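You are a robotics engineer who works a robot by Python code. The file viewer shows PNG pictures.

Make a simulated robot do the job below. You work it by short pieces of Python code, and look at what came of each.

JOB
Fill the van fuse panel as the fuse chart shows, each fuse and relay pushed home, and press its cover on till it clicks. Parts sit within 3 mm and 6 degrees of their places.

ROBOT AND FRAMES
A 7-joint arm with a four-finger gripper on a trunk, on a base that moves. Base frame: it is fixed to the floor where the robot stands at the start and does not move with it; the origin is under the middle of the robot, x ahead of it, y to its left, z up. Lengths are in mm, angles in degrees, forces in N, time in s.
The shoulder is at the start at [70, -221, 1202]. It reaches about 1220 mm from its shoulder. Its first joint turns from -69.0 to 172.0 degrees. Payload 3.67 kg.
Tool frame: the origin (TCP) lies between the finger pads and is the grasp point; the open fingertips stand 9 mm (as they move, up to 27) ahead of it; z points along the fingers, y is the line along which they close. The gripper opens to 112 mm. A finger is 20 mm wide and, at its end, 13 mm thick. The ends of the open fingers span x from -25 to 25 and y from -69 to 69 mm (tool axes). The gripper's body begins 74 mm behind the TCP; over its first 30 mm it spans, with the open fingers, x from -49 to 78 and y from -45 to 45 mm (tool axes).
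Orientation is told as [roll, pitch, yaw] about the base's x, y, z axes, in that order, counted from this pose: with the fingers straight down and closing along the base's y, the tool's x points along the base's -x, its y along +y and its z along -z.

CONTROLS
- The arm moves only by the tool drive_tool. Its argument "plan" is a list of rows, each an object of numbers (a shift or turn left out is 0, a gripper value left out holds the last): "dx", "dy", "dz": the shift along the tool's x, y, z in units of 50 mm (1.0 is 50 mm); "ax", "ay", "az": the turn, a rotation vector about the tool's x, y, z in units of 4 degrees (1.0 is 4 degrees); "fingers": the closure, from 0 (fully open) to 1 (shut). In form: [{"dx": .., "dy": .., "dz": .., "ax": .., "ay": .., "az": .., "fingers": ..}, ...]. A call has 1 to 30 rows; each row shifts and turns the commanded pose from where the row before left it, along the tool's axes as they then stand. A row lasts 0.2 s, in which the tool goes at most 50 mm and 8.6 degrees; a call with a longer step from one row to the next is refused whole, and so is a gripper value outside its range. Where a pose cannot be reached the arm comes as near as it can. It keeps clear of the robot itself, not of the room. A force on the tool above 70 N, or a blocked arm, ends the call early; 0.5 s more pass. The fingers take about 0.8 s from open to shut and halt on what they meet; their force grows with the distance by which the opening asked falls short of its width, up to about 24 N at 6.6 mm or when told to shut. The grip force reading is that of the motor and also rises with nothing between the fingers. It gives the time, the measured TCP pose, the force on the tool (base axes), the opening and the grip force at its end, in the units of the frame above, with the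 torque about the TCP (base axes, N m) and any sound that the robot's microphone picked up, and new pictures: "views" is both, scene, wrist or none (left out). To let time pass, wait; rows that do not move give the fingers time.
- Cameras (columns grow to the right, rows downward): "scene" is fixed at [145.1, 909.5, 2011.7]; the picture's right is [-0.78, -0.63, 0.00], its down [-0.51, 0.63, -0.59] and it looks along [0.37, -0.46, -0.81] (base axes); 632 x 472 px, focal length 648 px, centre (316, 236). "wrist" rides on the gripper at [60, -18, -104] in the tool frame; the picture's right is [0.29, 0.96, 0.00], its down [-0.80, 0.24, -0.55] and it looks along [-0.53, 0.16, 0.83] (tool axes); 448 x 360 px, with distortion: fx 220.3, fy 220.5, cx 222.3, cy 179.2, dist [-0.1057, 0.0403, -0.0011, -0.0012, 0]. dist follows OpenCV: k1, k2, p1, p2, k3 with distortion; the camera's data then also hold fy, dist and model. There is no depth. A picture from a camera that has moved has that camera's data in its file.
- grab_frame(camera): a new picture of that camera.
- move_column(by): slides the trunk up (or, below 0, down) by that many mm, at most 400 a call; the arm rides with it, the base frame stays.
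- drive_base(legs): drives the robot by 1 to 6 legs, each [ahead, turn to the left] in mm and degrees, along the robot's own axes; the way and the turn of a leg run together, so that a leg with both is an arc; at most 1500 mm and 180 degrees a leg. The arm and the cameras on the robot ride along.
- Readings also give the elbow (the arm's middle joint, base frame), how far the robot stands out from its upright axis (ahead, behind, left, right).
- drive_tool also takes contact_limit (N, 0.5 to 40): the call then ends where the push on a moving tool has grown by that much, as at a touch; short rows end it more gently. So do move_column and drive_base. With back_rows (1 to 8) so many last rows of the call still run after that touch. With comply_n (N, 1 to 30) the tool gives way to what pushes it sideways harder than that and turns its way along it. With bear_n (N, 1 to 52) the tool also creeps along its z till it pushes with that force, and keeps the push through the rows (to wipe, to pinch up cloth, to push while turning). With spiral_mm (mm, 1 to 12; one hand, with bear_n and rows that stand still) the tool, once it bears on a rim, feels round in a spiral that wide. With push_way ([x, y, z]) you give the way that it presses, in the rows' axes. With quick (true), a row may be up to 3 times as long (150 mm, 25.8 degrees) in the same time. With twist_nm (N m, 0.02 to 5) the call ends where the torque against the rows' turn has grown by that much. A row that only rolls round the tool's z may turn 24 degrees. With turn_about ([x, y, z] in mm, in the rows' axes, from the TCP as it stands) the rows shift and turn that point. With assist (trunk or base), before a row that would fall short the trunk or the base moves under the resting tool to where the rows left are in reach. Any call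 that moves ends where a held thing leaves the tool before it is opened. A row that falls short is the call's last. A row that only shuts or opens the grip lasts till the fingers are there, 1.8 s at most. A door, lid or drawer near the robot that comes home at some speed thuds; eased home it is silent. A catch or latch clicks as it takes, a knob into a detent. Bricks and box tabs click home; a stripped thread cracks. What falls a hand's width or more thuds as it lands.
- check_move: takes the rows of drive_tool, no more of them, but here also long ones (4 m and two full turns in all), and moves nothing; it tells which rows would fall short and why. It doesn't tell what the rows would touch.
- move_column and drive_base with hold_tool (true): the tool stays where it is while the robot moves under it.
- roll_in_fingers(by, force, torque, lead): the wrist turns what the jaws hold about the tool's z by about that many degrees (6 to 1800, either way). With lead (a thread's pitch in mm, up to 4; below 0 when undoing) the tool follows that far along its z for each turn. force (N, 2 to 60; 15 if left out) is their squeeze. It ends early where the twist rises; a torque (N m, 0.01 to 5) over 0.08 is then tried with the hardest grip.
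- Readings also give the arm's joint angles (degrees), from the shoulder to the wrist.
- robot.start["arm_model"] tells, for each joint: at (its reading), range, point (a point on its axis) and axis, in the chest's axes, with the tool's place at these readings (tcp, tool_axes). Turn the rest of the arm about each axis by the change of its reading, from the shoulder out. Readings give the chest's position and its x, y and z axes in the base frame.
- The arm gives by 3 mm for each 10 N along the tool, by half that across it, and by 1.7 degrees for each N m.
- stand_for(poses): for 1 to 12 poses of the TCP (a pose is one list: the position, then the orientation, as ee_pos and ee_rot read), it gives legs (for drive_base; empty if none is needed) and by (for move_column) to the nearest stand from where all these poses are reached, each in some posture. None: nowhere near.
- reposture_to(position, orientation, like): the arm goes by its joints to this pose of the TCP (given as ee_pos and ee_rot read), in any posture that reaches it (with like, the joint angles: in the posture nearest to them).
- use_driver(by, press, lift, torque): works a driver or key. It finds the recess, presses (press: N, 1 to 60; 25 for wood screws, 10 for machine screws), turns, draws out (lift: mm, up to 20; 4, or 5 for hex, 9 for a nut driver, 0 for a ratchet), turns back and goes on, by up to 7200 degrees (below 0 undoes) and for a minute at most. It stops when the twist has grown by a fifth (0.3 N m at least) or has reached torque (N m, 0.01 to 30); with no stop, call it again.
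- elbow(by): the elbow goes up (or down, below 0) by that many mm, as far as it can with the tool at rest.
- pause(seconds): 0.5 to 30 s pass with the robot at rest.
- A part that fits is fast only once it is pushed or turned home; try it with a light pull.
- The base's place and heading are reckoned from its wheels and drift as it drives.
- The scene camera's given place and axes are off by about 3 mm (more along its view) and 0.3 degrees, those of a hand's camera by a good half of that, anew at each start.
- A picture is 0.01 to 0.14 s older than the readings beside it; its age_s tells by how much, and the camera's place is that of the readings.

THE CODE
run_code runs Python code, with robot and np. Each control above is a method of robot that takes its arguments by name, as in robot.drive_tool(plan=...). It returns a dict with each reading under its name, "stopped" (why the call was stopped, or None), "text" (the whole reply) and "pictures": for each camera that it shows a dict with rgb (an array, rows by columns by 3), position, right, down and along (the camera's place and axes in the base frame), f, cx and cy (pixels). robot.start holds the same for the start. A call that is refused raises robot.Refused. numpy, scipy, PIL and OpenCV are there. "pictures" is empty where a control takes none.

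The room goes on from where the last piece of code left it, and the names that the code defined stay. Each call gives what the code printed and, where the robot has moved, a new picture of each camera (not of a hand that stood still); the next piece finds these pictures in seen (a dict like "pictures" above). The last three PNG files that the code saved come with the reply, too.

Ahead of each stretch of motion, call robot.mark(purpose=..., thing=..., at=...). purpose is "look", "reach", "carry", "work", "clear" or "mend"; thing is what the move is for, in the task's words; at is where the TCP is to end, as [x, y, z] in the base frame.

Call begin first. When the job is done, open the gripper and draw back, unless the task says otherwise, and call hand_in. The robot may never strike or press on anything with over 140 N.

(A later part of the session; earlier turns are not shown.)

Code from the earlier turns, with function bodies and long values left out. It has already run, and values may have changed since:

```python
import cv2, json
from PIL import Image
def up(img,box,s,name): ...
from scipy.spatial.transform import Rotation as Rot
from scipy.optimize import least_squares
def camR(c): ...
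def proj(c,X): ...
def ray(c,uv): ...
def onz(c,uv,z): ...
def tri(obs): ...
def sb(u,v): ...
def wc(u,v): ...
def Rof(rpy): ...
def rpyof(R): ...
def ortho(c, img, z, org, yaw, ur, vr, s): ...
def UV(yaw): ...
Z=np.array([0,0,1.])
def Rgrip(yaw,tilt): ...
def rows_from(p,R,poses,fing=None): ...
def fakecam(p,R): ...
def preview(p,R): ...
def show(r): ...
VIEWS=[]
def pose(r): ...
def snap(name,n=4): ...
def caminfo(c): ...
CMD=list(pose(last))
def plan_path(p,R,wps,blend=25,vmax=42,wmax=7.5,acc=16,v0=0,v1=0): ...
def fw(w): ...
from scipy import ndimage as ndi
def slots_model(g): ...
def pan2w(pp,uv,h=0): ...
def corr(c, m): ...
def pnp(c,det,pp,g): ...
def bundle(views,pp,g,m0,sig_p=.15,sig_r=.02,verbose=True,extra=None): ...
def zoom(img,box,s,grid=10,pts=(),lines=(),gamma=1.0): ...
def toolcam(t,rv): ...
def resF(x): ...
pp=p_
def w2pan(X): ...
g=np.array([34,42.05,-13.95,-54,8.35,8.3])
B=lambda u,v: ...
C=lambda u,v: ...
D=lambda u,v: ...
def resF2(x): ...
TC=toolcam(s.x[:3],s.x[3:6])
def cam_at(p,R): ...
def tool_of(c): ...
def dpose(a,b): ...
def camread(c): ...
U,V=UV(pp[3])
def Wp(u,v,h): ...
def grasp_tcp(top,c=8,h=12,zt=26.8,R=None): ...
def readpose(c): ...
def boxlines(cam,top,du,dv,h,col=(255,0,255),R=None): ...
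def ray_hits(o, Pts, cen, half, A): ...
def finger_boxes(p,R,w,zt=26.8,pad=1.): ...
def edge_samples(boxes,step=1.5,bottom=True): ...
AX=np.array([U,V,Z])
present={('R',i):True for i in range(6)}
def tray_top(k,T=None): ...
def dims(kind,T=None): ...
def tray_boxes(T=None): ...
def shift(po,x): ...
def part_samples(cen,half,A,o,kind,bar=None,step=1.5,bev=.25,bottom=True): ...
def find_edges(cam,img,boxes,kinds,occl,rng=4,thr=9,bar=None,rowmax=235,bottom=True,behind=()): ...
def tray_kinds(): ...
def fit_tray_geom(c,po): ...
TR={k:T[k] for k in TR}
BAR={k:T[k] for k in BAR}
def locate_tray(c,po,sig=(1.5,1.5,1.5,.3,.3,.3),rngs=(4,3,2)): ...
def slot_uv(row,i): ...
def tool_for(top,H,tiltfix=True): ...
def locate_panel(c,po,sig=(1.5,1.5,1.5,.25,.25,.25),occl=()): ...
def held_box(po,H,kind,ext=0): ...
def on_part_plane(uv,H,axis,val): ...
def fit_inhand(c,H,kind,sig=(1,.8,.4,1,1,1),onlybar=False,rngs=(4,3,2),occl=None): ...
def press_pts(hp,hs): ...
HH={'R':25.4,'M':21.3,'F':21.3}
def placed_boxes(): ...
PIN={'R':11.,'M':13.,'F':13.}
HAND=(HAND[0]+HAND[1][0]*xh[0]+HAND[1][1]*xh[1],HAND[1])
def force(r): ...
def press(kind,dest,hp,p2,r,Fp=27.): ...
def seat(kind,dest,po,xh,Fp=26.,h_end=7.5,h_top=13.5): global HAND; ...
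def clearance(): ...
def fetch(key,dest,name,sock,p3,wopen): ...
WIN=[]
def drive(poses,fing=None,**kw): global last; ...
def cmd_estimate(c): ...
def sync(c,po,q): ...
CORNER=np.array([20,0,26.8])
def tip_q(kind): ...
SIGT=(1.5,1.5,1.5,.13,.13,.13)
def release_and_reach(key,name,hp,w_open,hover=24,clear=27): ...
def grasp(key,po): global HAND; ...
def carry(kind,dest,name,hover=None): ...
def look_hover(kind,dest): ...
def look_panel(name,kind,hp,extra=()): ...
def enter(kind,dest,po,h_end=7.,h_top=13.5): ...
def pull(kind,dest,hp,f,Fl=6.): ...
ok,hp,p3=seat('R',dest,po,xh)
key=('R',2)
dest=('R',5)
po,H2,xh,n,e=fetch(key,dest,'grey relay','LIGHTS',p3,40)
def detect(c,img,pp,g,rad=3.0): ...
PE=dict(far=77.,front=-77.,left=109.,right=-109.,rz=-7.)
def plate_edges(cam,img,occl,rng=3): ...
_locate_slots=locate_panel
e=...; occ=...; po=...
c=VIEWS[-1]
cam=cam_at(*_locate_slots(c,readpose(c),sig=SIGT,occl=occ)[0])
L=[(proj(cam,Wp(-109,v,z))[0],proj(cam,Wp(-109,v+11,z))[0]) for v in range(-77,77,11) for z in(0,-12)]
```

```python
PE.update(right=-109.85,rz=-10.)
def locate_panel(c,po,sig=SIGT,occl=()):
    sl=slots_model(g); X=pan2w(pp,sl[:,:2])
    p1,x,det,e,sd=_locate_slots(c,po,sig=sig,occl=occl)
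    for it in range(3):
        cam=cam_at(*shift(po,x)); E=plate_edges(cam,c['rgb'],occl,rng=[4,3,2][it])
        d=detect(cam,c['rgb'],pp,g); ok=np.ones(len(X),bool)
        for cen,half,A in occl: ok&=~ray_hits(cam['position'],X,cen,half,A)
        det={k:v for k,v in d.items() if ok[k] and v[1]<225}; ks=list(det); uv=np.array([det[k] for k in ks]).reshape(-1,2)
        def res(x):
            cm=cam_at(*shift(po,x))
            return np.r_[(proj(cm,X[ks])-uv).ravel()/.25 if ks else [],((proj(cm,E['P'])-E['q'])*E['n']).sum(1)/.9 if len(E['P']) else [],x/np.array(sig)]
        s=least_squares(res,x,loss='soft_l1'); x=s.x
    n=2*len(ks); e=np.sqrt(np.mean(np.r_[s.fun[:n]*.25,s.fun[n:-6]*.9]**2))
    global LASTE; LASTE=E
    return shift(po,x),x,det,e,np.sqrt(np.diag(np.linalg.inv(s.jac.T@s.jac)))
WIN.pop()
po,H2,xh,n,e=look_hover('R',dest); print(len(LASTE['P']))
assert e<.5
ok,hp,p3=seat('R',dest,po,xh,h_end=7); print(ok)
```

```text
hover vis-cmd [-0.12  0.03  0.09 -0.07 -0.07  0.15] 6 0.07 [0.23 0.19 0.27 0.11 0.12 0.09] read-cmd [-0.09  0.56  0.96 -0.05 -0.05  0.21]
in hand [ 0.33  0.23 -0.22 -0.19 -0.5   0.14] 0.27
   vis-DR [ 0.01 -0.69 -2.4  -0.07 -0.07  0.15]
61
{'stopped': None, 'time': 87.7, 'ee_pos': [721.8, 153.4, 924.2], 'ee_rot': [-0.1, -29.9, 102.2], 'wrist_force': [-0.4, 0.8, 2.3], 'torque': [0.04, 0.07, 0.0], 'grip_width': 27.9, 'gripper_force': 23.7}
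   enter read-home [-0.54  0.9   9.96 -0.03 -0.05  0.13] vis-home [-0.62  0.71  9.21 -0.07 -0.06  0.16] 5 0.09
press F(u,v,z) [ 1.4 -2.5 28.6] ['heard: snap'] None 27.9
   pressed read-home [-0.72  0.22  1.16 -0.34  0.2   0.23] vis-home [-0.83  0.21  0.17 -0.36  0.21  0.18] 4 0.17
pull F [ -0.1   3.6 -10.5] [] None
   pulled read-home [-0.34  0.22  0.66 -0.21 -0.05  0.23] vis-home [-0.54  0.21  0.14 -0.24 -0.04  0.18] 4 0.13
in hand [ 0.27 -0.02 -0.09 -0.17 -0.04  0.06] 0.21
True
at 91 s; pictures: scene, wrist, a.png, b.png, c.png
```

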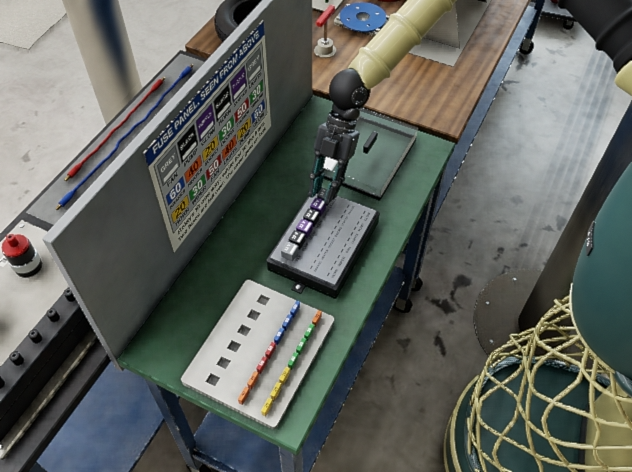

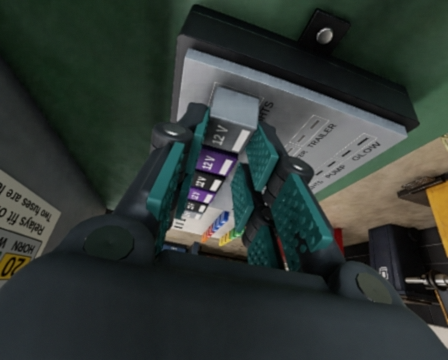

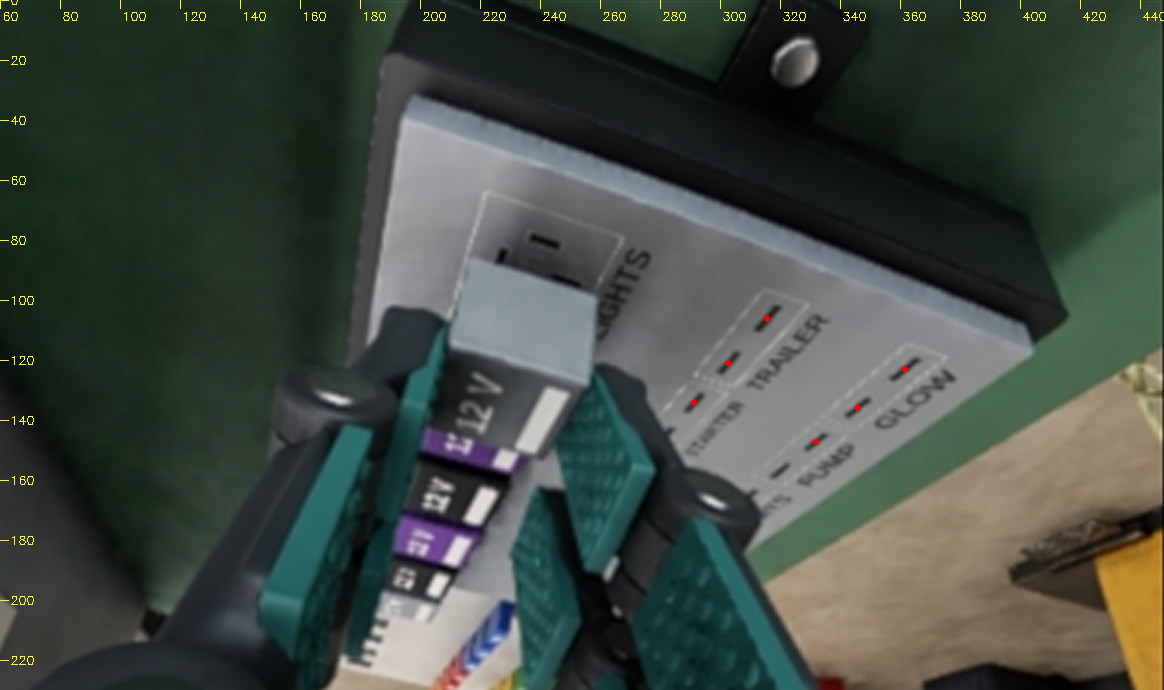

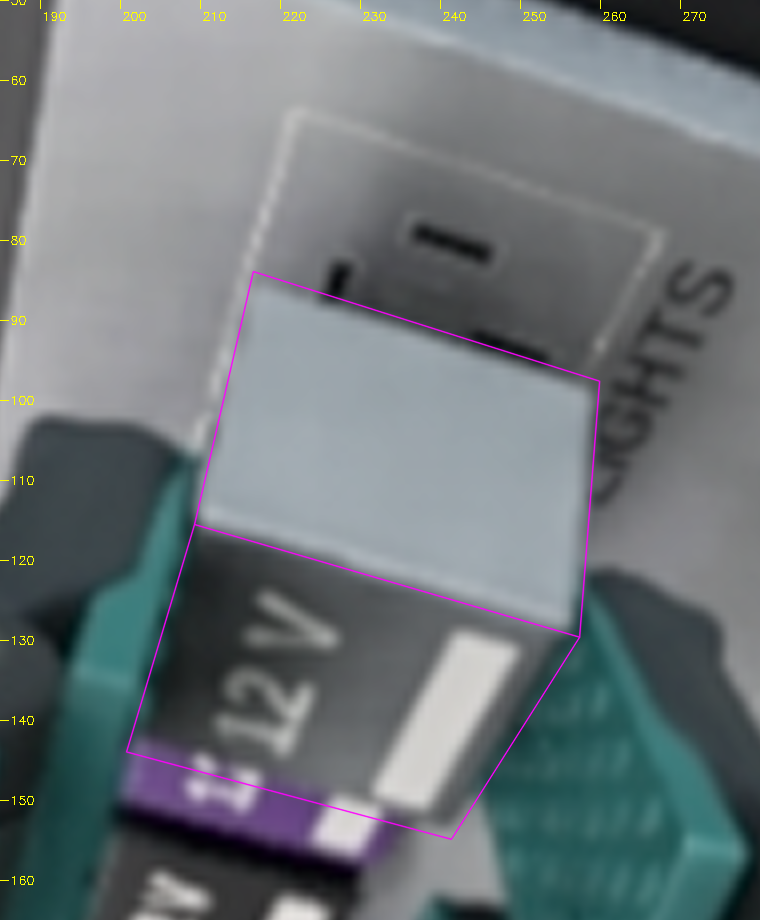

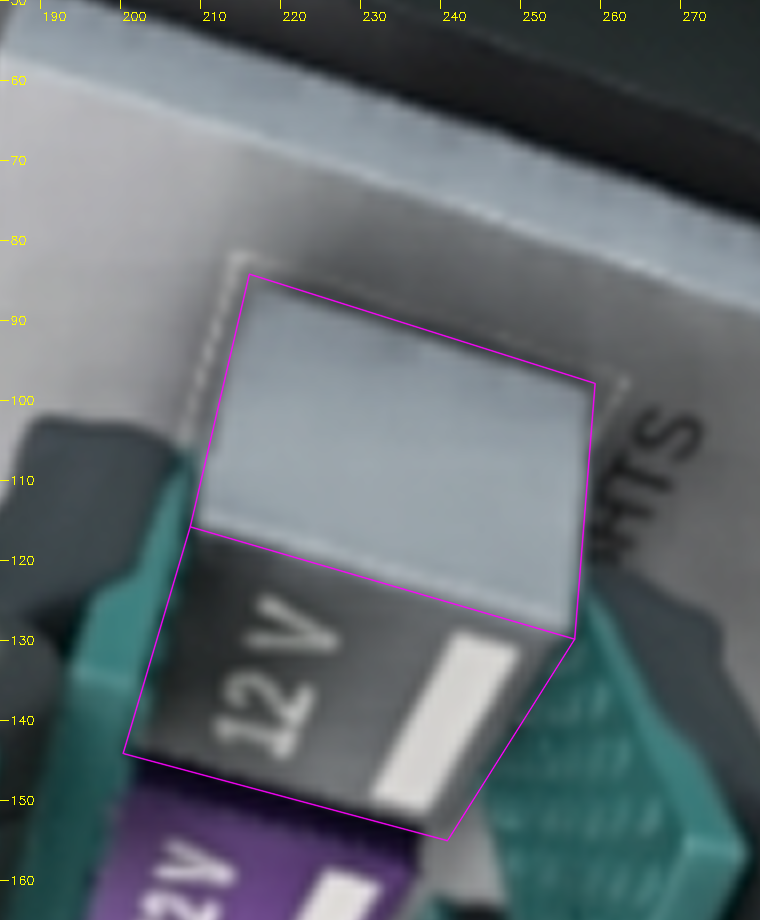

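```python
key=('M',6); dest=('M',0)
po,x,E,e=release_and_reach(key,'blue 60 A fuse',p3,40)
```

```text
{'stopped': None, 'time': 93.9, 'ee_pos': [597.5, 407.5, 904.3], 'ee_rot': [-0.1, -29.9, 102.4], 'wrist_force': [0.0, -0.3, -0.3], 'torque': [-0.03, -0.02, 0.02], 'grip_width': 20.1, 'gripper_force': 0.1}
read-cmd [-0.87  1.11 -0.16 -0.18 -0.11  0.24] vis-cmd [-1.96 -0.51  0.75 -0.31 -0.11 -0.19] 168 0.71
   vis-DR [-2.43 -1.57  0.6  -0.29 -0.09 -0.22]
at 94 s; pictures: scene, wrist, a.png
```

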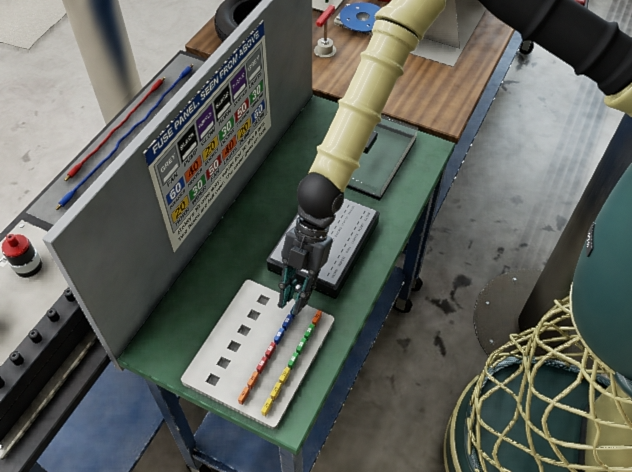

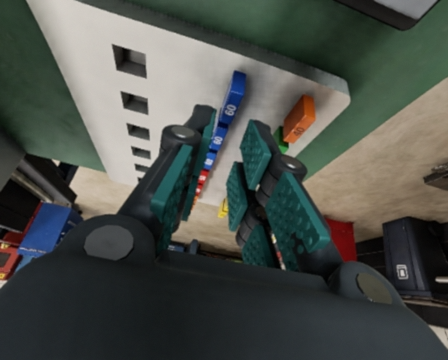

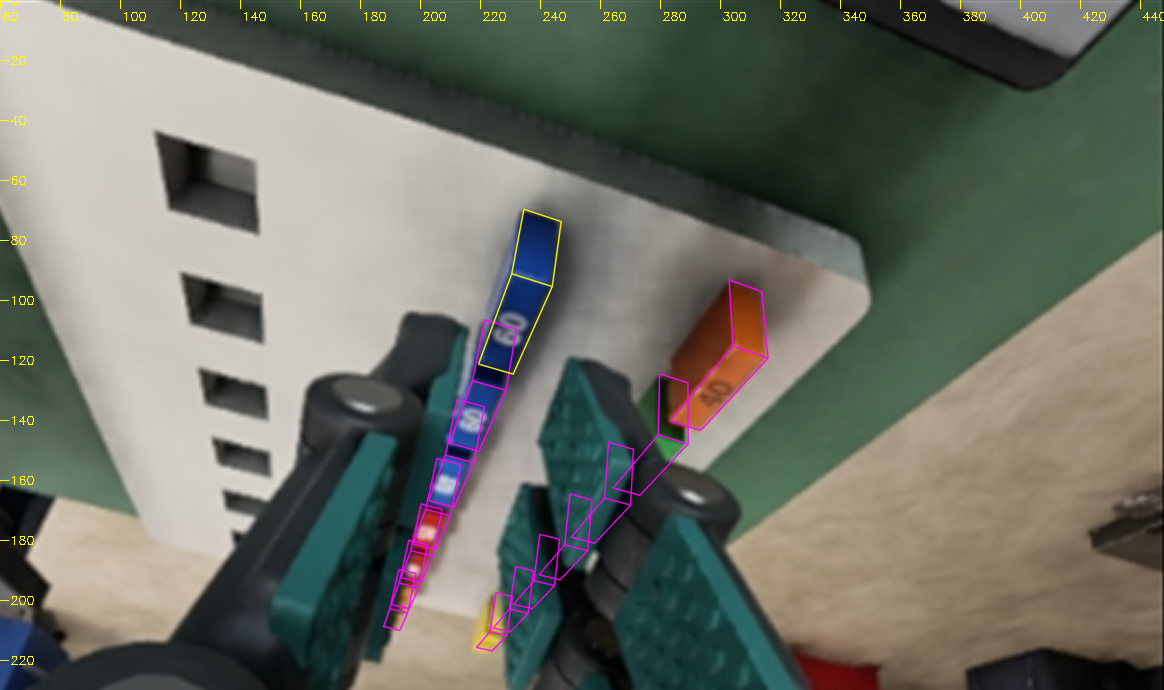

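```python
c=VIEWS[-1]; cam=cam_at(*po); TZ=TR['fz']-TR['fh']
L=[]
for k in present:
    if present[k]: L+=boxlines(cam,tray_top(k),*dims(k[0]))
Image.fromarray(zoom(c['rgb'],(190,55,330,185),9,lines=L,pts=E['q'])).save('a.png')
Image.fromarray(zoom(c['rgb'],(100,30,170,170),9)).save('b.png')
print(TZ, TR)
```

```text
-28.979999999999997 {'ru': 394.96, 'rv': 48.24, 'rz': -4.59, 'fu': 399.75, 'v1': -26.63, 'v2': -76.62, 'fz': -8.01, 'rs': 27.51, 'rh': 25.52, 'fl': 28.59, 'ft': 8.65, 'fh': 20.97}
at 94 s; pictures: a.png, b.png
```

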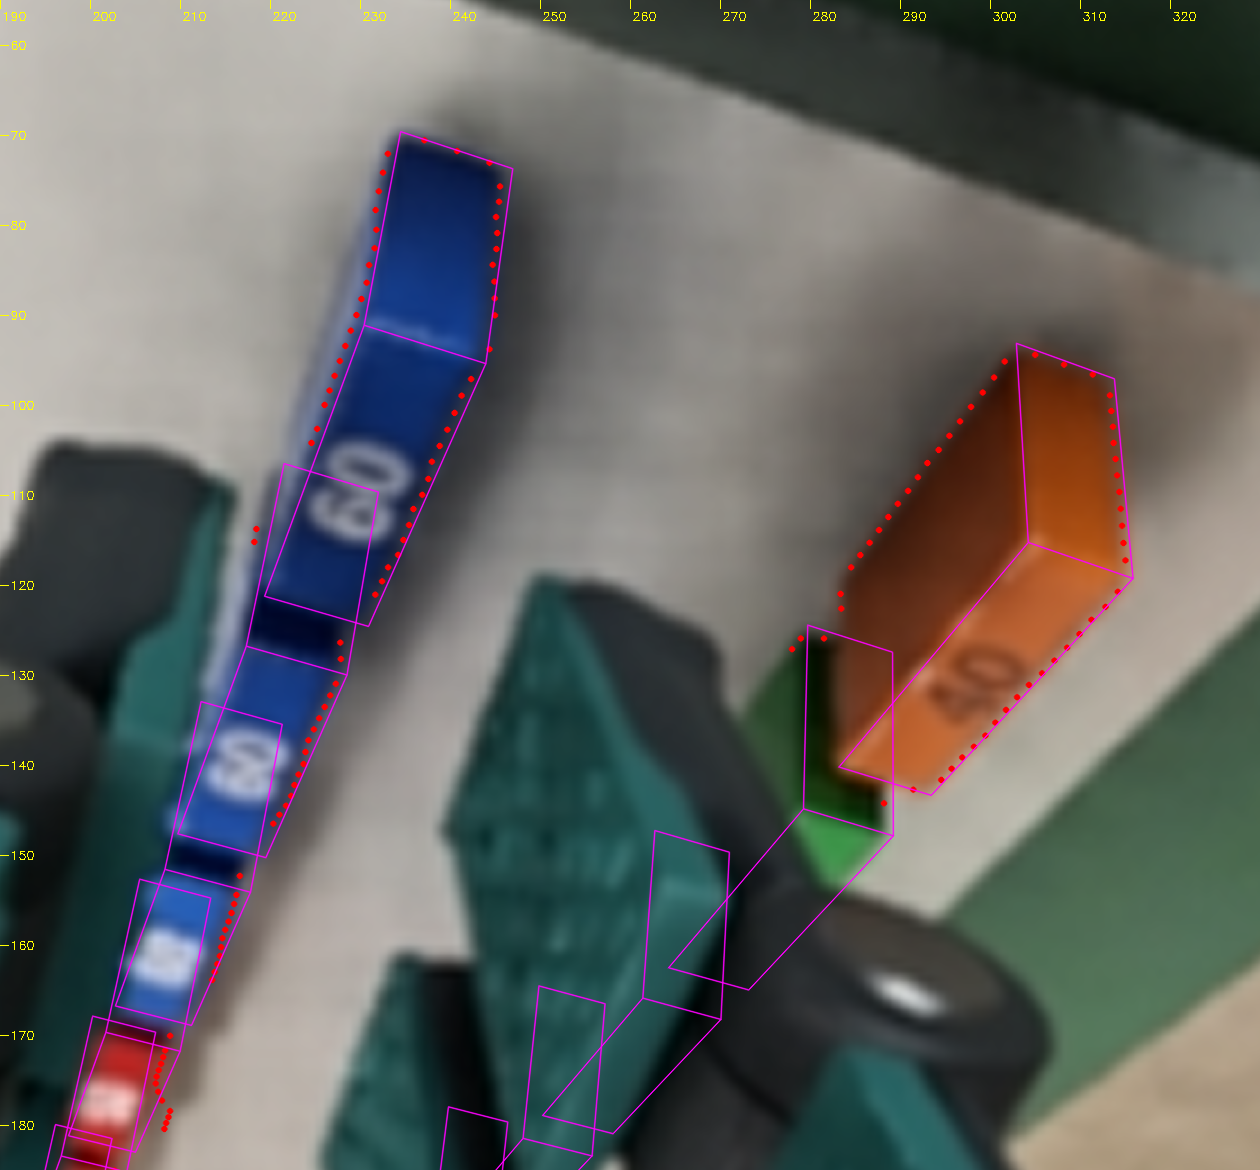

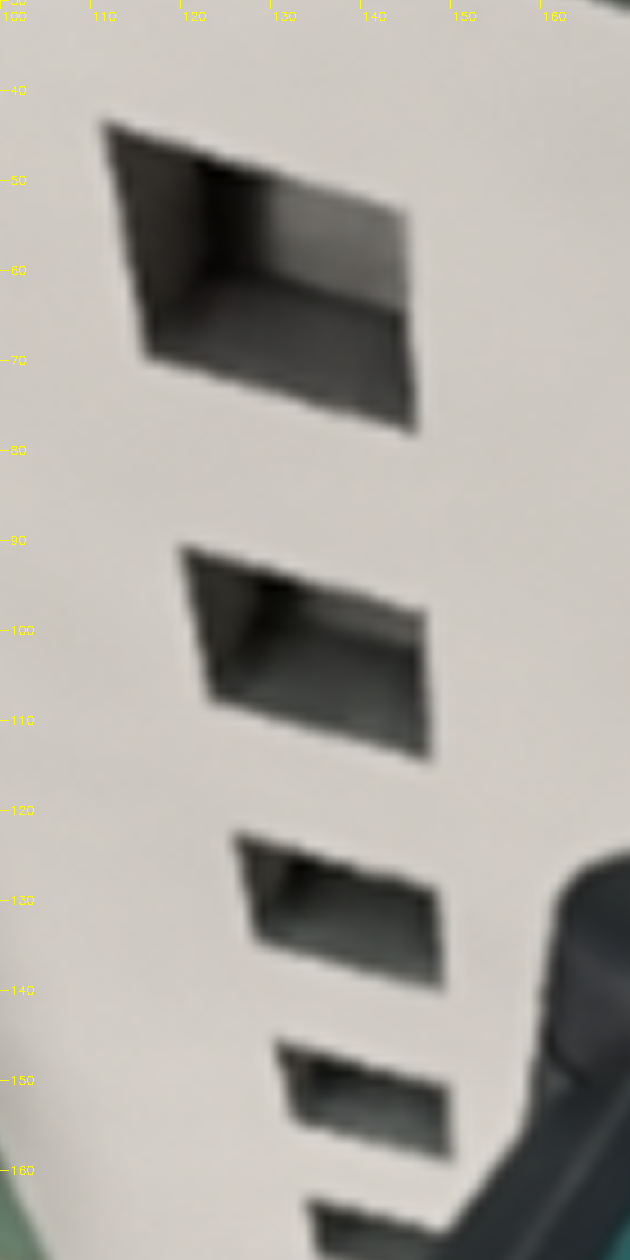

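```python
pc={5:[(100,120),(408,210),(420,437),(145,357)],4:[(178,544),(428,611),(433,762),(211,700)],3:[(232,830),(439,888),(445,993),(255,940)],2:[(273,1039),(451,1085),(454,1161),(293,1121)]}
def part_samples(cen,half,A,o,kind,bar=None,step=1.5,bev=.25,bottom=True):
    oo=A@(o-cen); out=[]; dist=np.linalg.norm(oo)
    def cosf(ax,s): return (s*oo[ax]-half[ax])/dist
    for ax in range(3):
        o1,o2=[k for k in range(3) if k!=ax]
        n=max(2,int((2*half[ax]-3.5)/step)); t=np.linspace(-half[ax]+1.8,half[ax]-1.8,n)
        for s1 in(-1,1):
            for s2 in(-1,1):
                c1,c2=cosf(o1,s1),cosf(o2,s2)
                lim=.2 if kind!='R' else 0
                if (c1>lim)==(c2>lim): continue      # a grazing side counts as background
                if not bottom and ax!=2 and s2<0: continue
                l=np.zeros((n,3)); l[:,ax]=t; l[:,o1]=s1*(half[o1]-bev); l[:,o2]=s2*(half[o2]-bev)
                ins=l.copy()
                if c1>c2: ins[:,o2]-=s2
                else: ins[:,o1]-=s1
                if kind=='R': ins=l.copy(); ins[:,o1]-=s1; ins[:,o2]-=s2
                out.append((l,np.tile(np.eye(3)[ax],(n,1)),ins,np.ones(n),np.zeros(n,bool)))
    if kind=='R':
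        b=bar or BAR; bc=np.array([0,b['bv'],half[2]]); hb=[b['bl']/2,b['bw']/2]
        for ax in(0,1):
            n=[12,4][ax]; t=np.linspace(-hb[ax]+1.2,hb[ax]-1.2,n)
            for s1 in(-1,1):
                l=np.tile(bc,(n,1)); l[:,ax]+=t; l[:,1-ax]+=s1*hb[1-ax]; ins=l.copy(); ins[:,1-ax]-=s1
                out.append((l,np.tile(np.eye(3)[ax],(n,1)),ins,-np.ones(n),np.ones(n,bool)))
    return [np.concatenate([q[k] for q in out]) for k in range(5)]
rp=readpose(c); x=np.r_[np.zeros(6),21,21,48.24,-29.5,394.96]; x0=x.copy()
for rng in(4,3,2):
    pz=shift(rp,x[:6]); E=find_edges(cam_at(*pz),c['rgb'],tray_boxes(),tray_kinds(),finger_boxes(*pz,c['w']),rng=rng,rowmax=165)
    def res(x):
        cm=cam_at(*shift(rp,x[:6])); o=[]
        for i,q in pc.items():
            X=[Wp(x[10]-40*i+a*x[6]/2,x[8]+b*x[7]/2,x[9]) for a,b in((-1,1),(-1,-1),(1,-1),(1,1))]
            o+=list(((proj(cm,X)-(np.array(q)/9+[100,30]))/.3).ravel())
        return np.r_[o,((proj(cm,E['P'])-E['q'])*E['n']).sum(1)*E['w']/.8,(x-x0)/np.r_[SIGT,5,5,1,.7,.7]]
    s=least_squares(res,x,loss='soft_l1'); x=s.x
print(np.round(x,2),np.sqrt(np.mean(s.fun[:32]**2))*.3,np.sqrt(np.mean(s.fun[32:-11]**2))*.8)
PK=dict(su=x[6],sv=x[7],v=x[8],z=x[9],u=x[10])
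cam=cam_at(*shift(rp,x[:6])); L=[]
for k in present:
    if present[k]: L+=boxlines(cam,tray_top(k),*dims(k[0]))
Image.fromarray(zoom(c['rgb'],(190,55,330,185),9,lines=L,pts=E['q'])).save('a.png')
print(np.round(w2pan(onz(cam,[(70,3),(150,28),(250,57),(335,88),(349,100),(330,122),(300,150),(61,75),(80,112),(105,172),(140,184),(205,201)],x[9]))[:,:2],1))
```

```text
[  0.21  -2.25  -0.58   0.01  -0.04  -0.03  20.26  22.16  46.48 -29.75 394.86] 0.176130135837098 0.2621387131192791
[[ 724.7  666.8]
 [ 719.9  315.3]
 [ 701.2 -161.6]
 [ 697.5 -630.5]
 [ 731.9 -747.7]
 [ 913.6 -765.4]
 [1241.9 -760.2]
 [1178.6  877.1]
 [1505.4  860.8]
 [2522.5  889.7]
 [2628.2  495.1]
 [2679.8 -317.5]]
at 94 s; pictures: a.png
```

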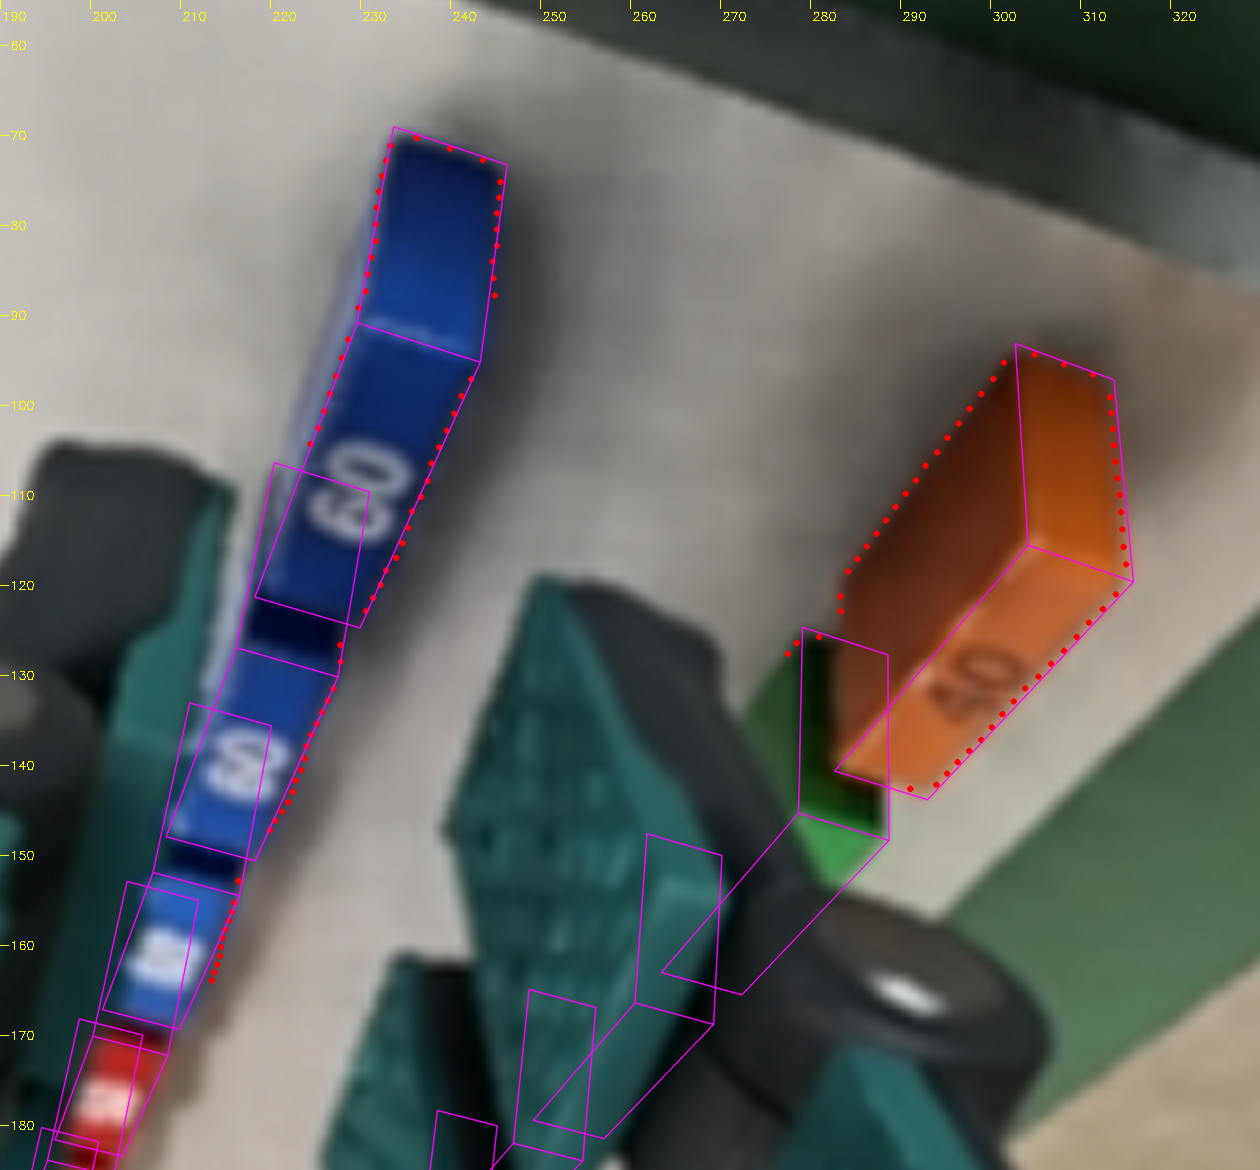

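```python
def seg_edges(cam,img,S,occl,rng=3,thr=14,rowmax=200):
    # S: (point, direction, step toward the bright side)
    Pt,Dr,In=[np.array([s[k] for s in S]) for k in range(3)]; o=cam['position']
    rel=(Pt-o)@camR(cam).T; vis=(rel[:,2]>30)&(np.hypot(rel[:,0],rel[:,1])<1.6*rel[:,2])
    for cen,half,A in occl: vis&=~ray_hits(o,Pt,cen,half+2,A)
    q=proj(cam,Pt); vis&=(q[:,0]>6)&(q[:,0]<441)&(q[:,1]>6)&(q[:,1]<rowmax)
    Pt,Dr,In,q=[a[vis] for a in(Pt,Dr,In,q)]
    if len(q)==0: return dict(P=np.zeros((0,3)),n=np.zeros((0,2)),q=np.zeros((0,2)),w=np.zeros(0))
    t=proj(cam,Pt+Dr*.5)-q; t/=np.linalg.norm(t,axis=1,keepdims=True); nrm=np.c_[-t[:,1],t[:,0]]; nrm*=np.sign(((q-proj(cam,Pt+In))*nrm).sum(1))[:,None]
    ss=np.arange(-rng-.5,rng+.51,.25); I=img.min(2).astype(np.float32); prof=0
    for a in(-.7,0,.7):
        xy=q[:,None]+nrm[:,None]*ss[None,:,None]+a*t[:,None]; prof=prof+cv2.remap(I,xy[...,0].astype(np.float32),xy[...,1].astype(np.float32),cv2.INTER_CUBIC)/3
    gr=prof[:,:-4]-prof[:,4:]; sm=ss[2:-2]; k=gr.argmax(1); gm=gr.max(1)
    wgt=np.clip(gr-.6*gm[:,None],0,None)*(abs(sm[None]-sm[k][:,None])<1.3); off=(wgt*sm).sum(1)/(wgt.sum(1)+1e-9)
    ok=(gm>thr)&(k>0)&(k<len(sm)-1)
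    return dict(P=Pt[ok],n=nrm[ok],q=(q+nrm*off[:,None])[ok],w=np.ones(ok.sum()))
def pocket_segs():
    S=[]
    for i in range(6):
        u0=PK['u']-40*i
        for t in np.linspace(-7.5,7.5,7):
            for sg in(-1,1):
                S.append((Wp(u0+t,PK['v']+sg*PK['sv']/2,PK['z']),U,V*sg)); S.append((Wp(u0+sg*PK['su']/2,PK['v']+t,PK['z']),V,U*sg))
    return S
def locate_tray(c,po,sig=SIGT,rngs=(4.5,3,2)):
    x=np.zeros(6)
    for rng in rngs:
        pz=shift(po,x); cam=cam_at(*pz); fb=finger_boxes(*pz,c['w'])
        E=find_edges(cam,c['rgb'],tray_boxes(),tray_kinds(),fb,rng=rng,rowmax=185)
        E2=seg_edges(cam,c['rgb'],pocket_segs(),fb+tray_boxes(),rng=rng)
        E={k:np.concatenate([E[k],E2[k]]) for k in E2}
        s=least_squares(lambda x:np.r_[((proj(cam_at(*shift(po,x)),E['P'])-E['q'])*E['n']).sum(1)*E['w']/.8,x/np.array(sig)],x,loss='soft_l1'); x=s.x
    return shift(po,x),x,E,np.sqrt(np.mean(s.fun**2))*.8
po,x,E,e=locate_tray(c,rp); print(np.round(x,2),len(E['P']),e)
WIN.pop(); sync(c,po,CORNER)
print(np.round(w2pan(onz(cam_at(*po),[(70,3),(150,28),(250,57),(335,88),(349,100),(330,122),(300,150),(61,75),(80,112),(105,172),(140,184),(205,201)],pp[2]+PK['z']))[:,:2],1))
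c=grasp(key,po); print(clearance())
Image.fromarray(zoom(c['rgb'],(185,50,280,165),10,gamma=.8,lines=boxlines(TC,HAND[0],*dims('M'),R=HAND[1]))).save('b.png')
```

```text
[ 0.21 -2.29 -0.59 -0.01 -0.02 -0.15] 179 0.2595763237936203
   vis-DR [-1.13 -2.25 -0.9  -0.15 -0.12  0.05]
[[ 167.2   77. ]
 [ 166.7   31.9]
 [ 164.4  -29.4]
 [ 164.   -89.5]
 [ 168.5 -104.5]
 [ 191.8 -106.8]
 [ 234.  -106. ]
 [ 225.4  104.1]
 [ 267.4  102.1]
 [ 398.1  106.2]
 [ 411.8   55.5]
 [ 418.6  -48.8]]
{'stopped': None, 'time': 96.2, 'ee_pos': [598.8, 408.8, 879.3], 'ee_rot': [0.0, -29.9, 101.9], 'wrist_force': [-0.1, -0.5, 1.0], 'torque': [0.0, 0.02, 0.02], 'grip_width': 9.2, 'gripper_force': 24.0}
grip vis-cmd [ 0.04  0.78 -0.07 -0.18 -0.1  -0.29] 81 0.53 read-cmd [ 0.87  3.1   0.09 -0.03 -0.1  -0.19]
   vis-DR [-1.13 -1.51 -0.85 -0.17 -0.08 -0.27]
top in tool [12.04  0.85 20.34]
(3.7, array([ -8. , -12.1]))
at 96 s; pictures: scene, wrist, b.png
```

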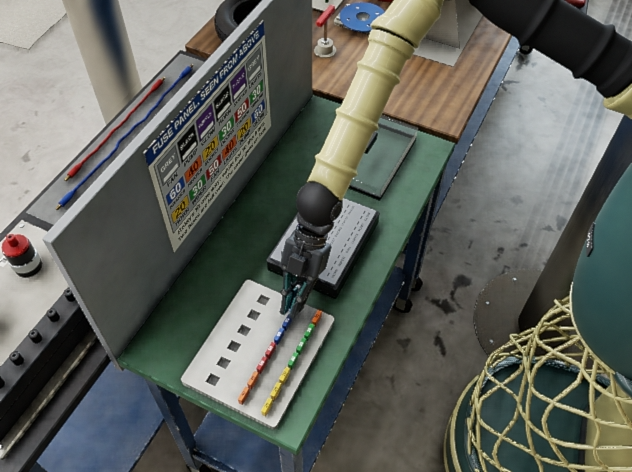

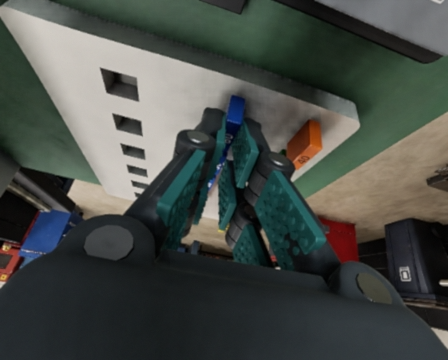

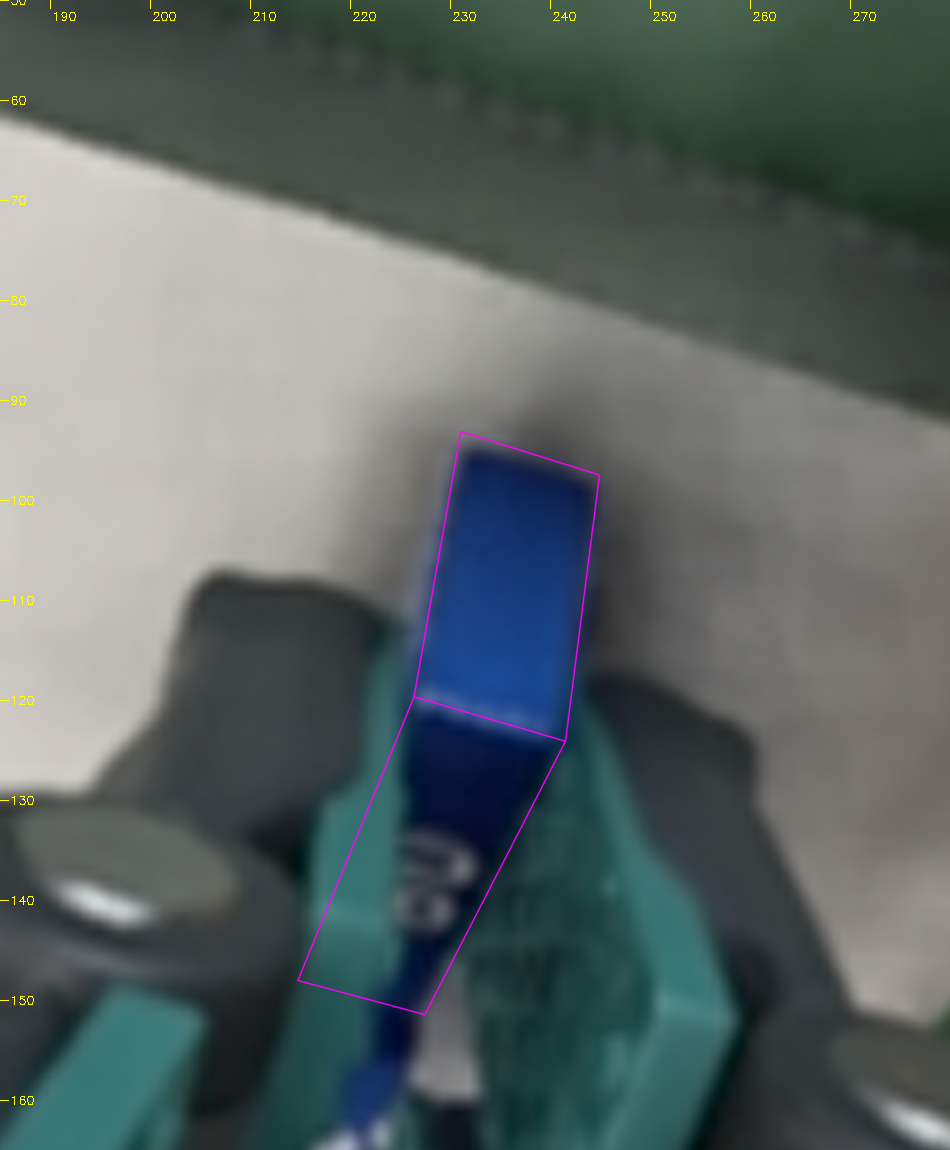

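```python
def fit_inhand(c,H,kind,sig=(1,.8,.4,1,1,1),onlybar=False,rngs=(4,3,2),occl=None):
    x=np.zeros(6)
    def Hx(x): return H[0]+H[1].T@x[:3],(Rot.from_rotvec(np.radians(H[1].T@x[3:])).as_matrix()@H[1].T).T
    I=(np.zeros(3),np.eye(3))
    if kind!='R':
        # end face of a fuse, by its colour against the grey panel
        im=c['rgb'].astype(np.float32); ch=(im.max(2)-im.min(2))/(im.max(2)+15); img=np.repeat((255*(1-ch))[...,None],3,2)
        d=dims(kind); loc=[];
        for z in np.arange(9,19.1,1.25):
            for sg in(-1,1): loc.append(([-d[0]/2+.3,sg*(d[1]/2-.1),-z],[0,0,1],[0,sg,0]))
        for v in np.linspace(-2.5,2.5,5): loc.append(([-d[0]/2+.45,v,-d[2]+.45],[0,1,0],[0,0,-1]))
        for rng in rngs:
            h=Hx(x); S=[(h[0]+np.array(a)@h[1],np.array(b)@h[1],np.array(cc)@h[1]) for a,b,cc in loc]
            E=seg_edges(TC,img,S,[],rng=rng,thr=12); l=(E['P']-h[0])@h[1].T
            def res(x):
                h=Hx(x); return np.r_[((proj(TC,h[0]+l@h[1])-E['q'])*E['n']).sum(1)/.7 if len(l) else [],x/np.array(sig)]
            s=least_squares(res,x,loss='soft_l1'); x=s.x
        return Hx(x),x,E,np.sqrt(np.mean(s.fun**2))*.7
    for rng in rngs:
        E=find_edges(TC,c['rgb'],[held_box(I,Hx(x),kind)],[kind],[],rng=rng)
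        k=E['bar']
        def res(x):
            cen,hf,A=held_box(I,Hx(x),kind); return np.r_[(((proj(TC,cen+E['loc']@A)-E['q'])*E['n']).sum(1)*E['w']/.6)[k],x/np.array(sig)]
        s=least_squares(res,x,loss='soft_l1'); x=s.x
    return Hx(x),x,E,np.sqrt(np.mean(s.fun**2))*.6
H2,xh,E,eh=fit_inhand(c,HAND,'M',sig=(1,.6,.4,.6,.6,.6)); print('in hand at grip',np.round(xh,2),len(E['P']),eh)
po,H2,xh,n,e=carry('M',dest,'blue 60 A fuse to the BRAKES slot')
```

```text
in hand at grip [-0.26 -0.12  0.08  0.01 -0.03  0.08] 23 0.414535225526035
{'stopped': None, 'time': 98.1, 'ee_pos': [632.7, 310.4, 931.0], 'ee_rot': [0.0, -29.9, 101.9], 'wrist_force': [0.1, -0.3, 0.4], 'torque': [-0.01, 0.03, 0.02], 'grip_width': 9.2, 'gripper_force': 23.2}
hover vis-cmd [ 1.59  2.64  1.05 -0.26 -0.01 -0.17] 8 0.19 [0.16 0.21 0.16 0.13 0.12 0.09] read-cmd [ 1.55  3.03  0.94 -0.1   0.03 -0.12]
in hand [-0.53  0.14  0.05  0.13 -0.08  0.14] 0.39
   vis-DR [ 0.37  1.04  0.21 -0.25 -0.01 -0.16]
at 98 s; pictures: scene, wrist, a.png, b.png
```

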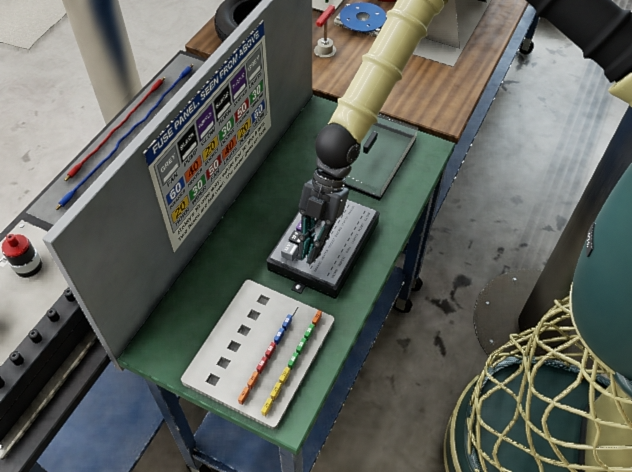

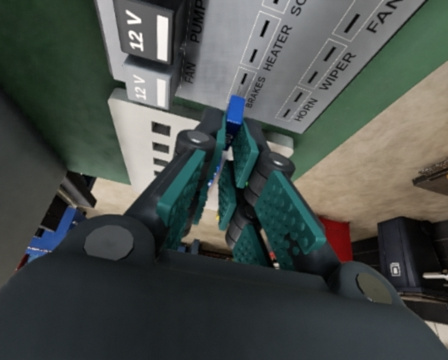

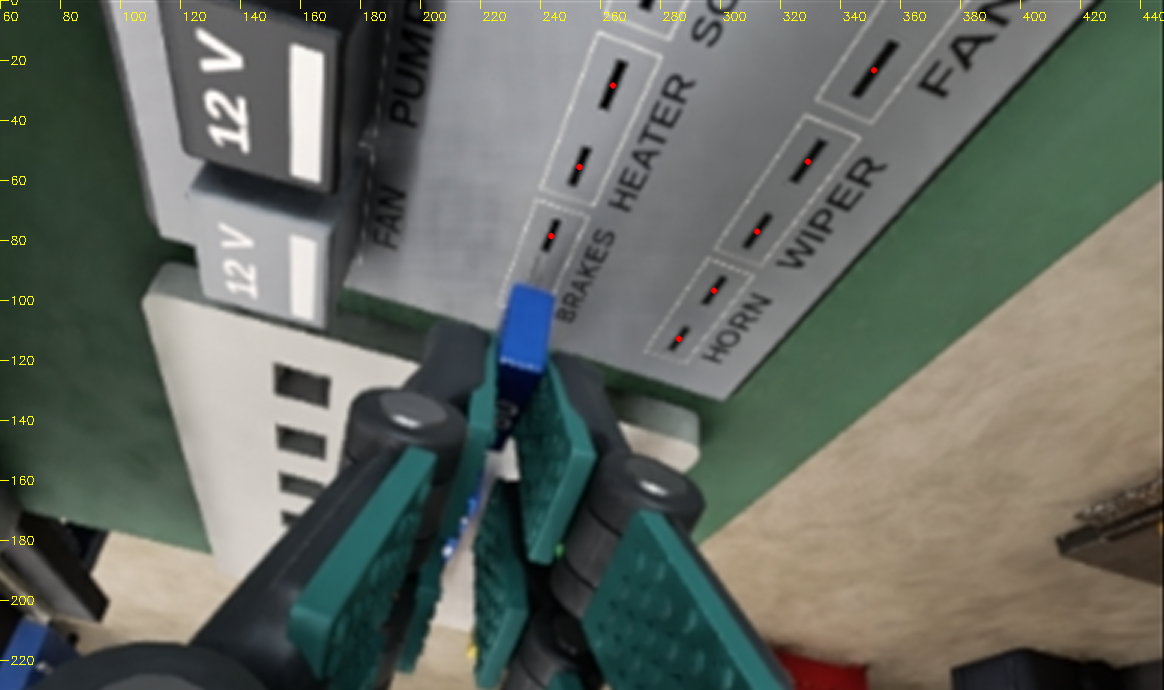

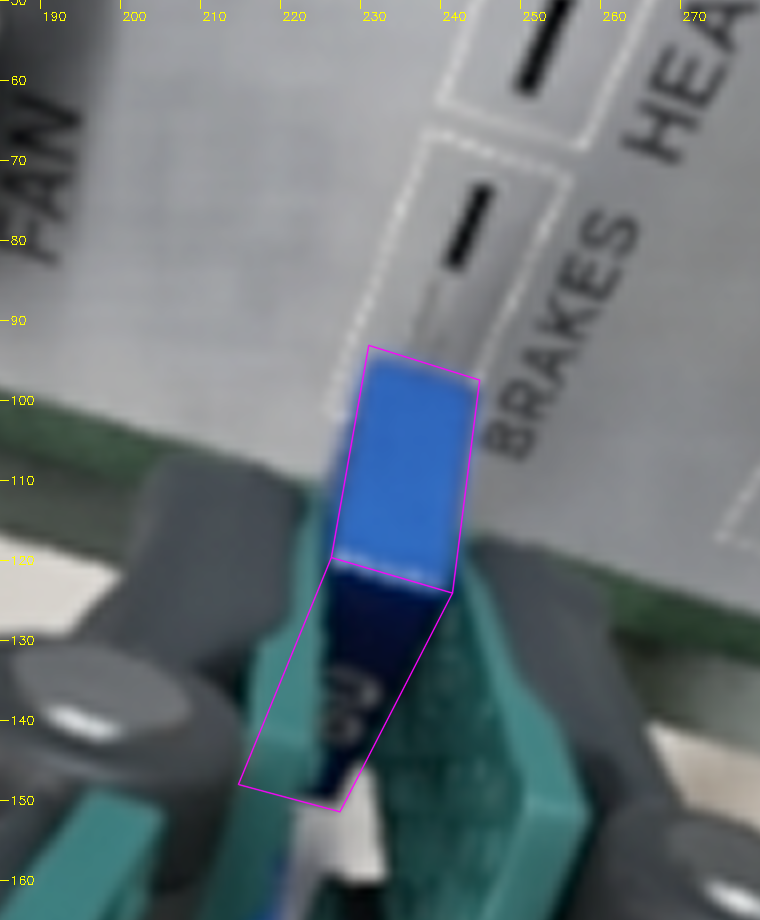

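```python
print('blade tip',on_part_plane([(239.7,84.5)],HAND,0,-12.4))
hp,p2,r=enter('M',dest,po,h_end=7,h_top=15)
c=VIEWS[-1]
Image.fromarray(zoom(c['rgb'],(185,50,280,165),8,gamma=.8,lines=boxlines(TC,HAND[0],*dims('M'),R=HAND[1]))).save('b.png')
```

```text
blade tip [[-12.4         -0.41833848 -33.04831389]]
{'stopped': "stopped in row 6: the force on the tool changed by as much as was asked; the commanded pose now lies on the row's line, as far along as the tool got", 'time': 99.9, 'ee_pos': [629.5, 307.3, 922.2], 'ee_rot': [-0.1, -29.9, 102.0], 'wrist_force': [0.1, -0.3, 1.4], 'torque': [-0.03, 0.0, 0.01], 'grip_width': 9.2, 'gripper_force': 23.9}
   enter read-home [-0.94 -1.09 12.36 -0.14 -0.04 -0.14] vis-home [-0.73 -1.99 12.   -0.17 -0.04 -0.12] 7 0.16
at 100 s; pictures: scene, wrist, b.png
```

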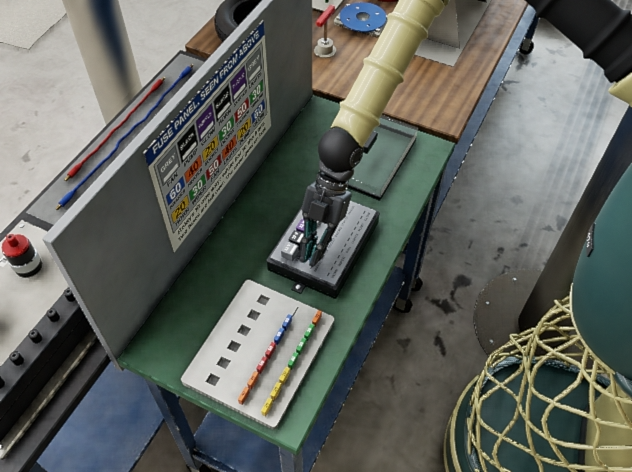

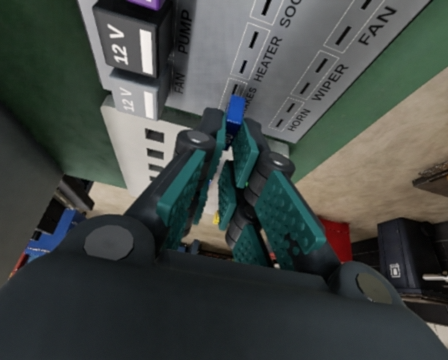

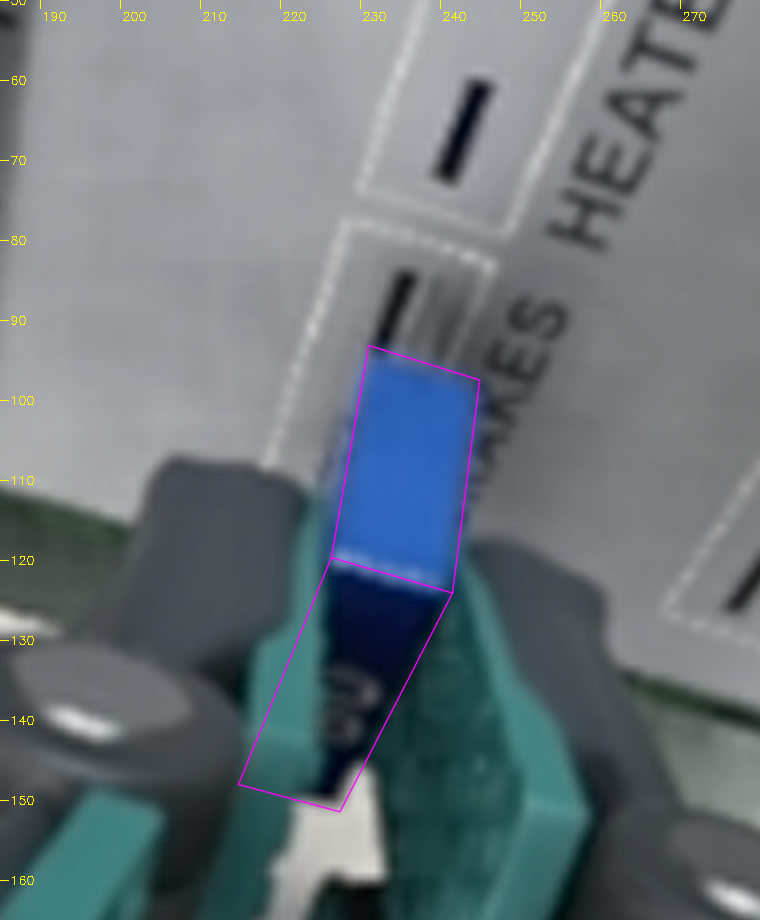

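```python
PIN['M']=PIN['F']=12.
HAND=(HAND[0]-HAND[1][1]*.2,HAND[1])
hp=tool_for(Wp(*slot_uv(*dest),HH['M']),HAND)
CMD[:]=[p2[0]-Z*.6,CMD[1]]
robot.mark(purpose='mend',thing='blue 60 A fuse onto the BRAKES slot',at=list(hp[0]+Z*14))
r=drive([(CMD[0]+Z*2,hp[1]),(hp[0]+Z*14.2,hp[1]),(hp[0]+Z*14.2,hp[1])]); show(r)
c,p2=look_panel('above','M',hp,placed_boxes())
Image.fromarray(zoom(c['rgb'],(185,50,280,165),8,gamma=.8,lines=boxlines(TC,HAND[0],*dims('M'),R=HAND[1]))).save('b.png')
```

```text
{'stopped': None, 'time': 100.8, 'ee_pos': [630.2, 309.3, 922.5], 'ee_rot': [0.0, -29.9, 101.9], 'wrist_force': [0.7, -0.2, -0.5], 'torque': [0.01, 0.02, 0.0], 'grip_width': 9.2, 'gripper_force': 23.9}
   above read-home [ 0.55  0.44 13.19 -0.06 -0.01 -0.16] vis-home [ 0.63  0.08 13.21 -0.11 -0.03 -0.11] 7 0.13
at 101 s; pictures: scene, wrist, b.png
```

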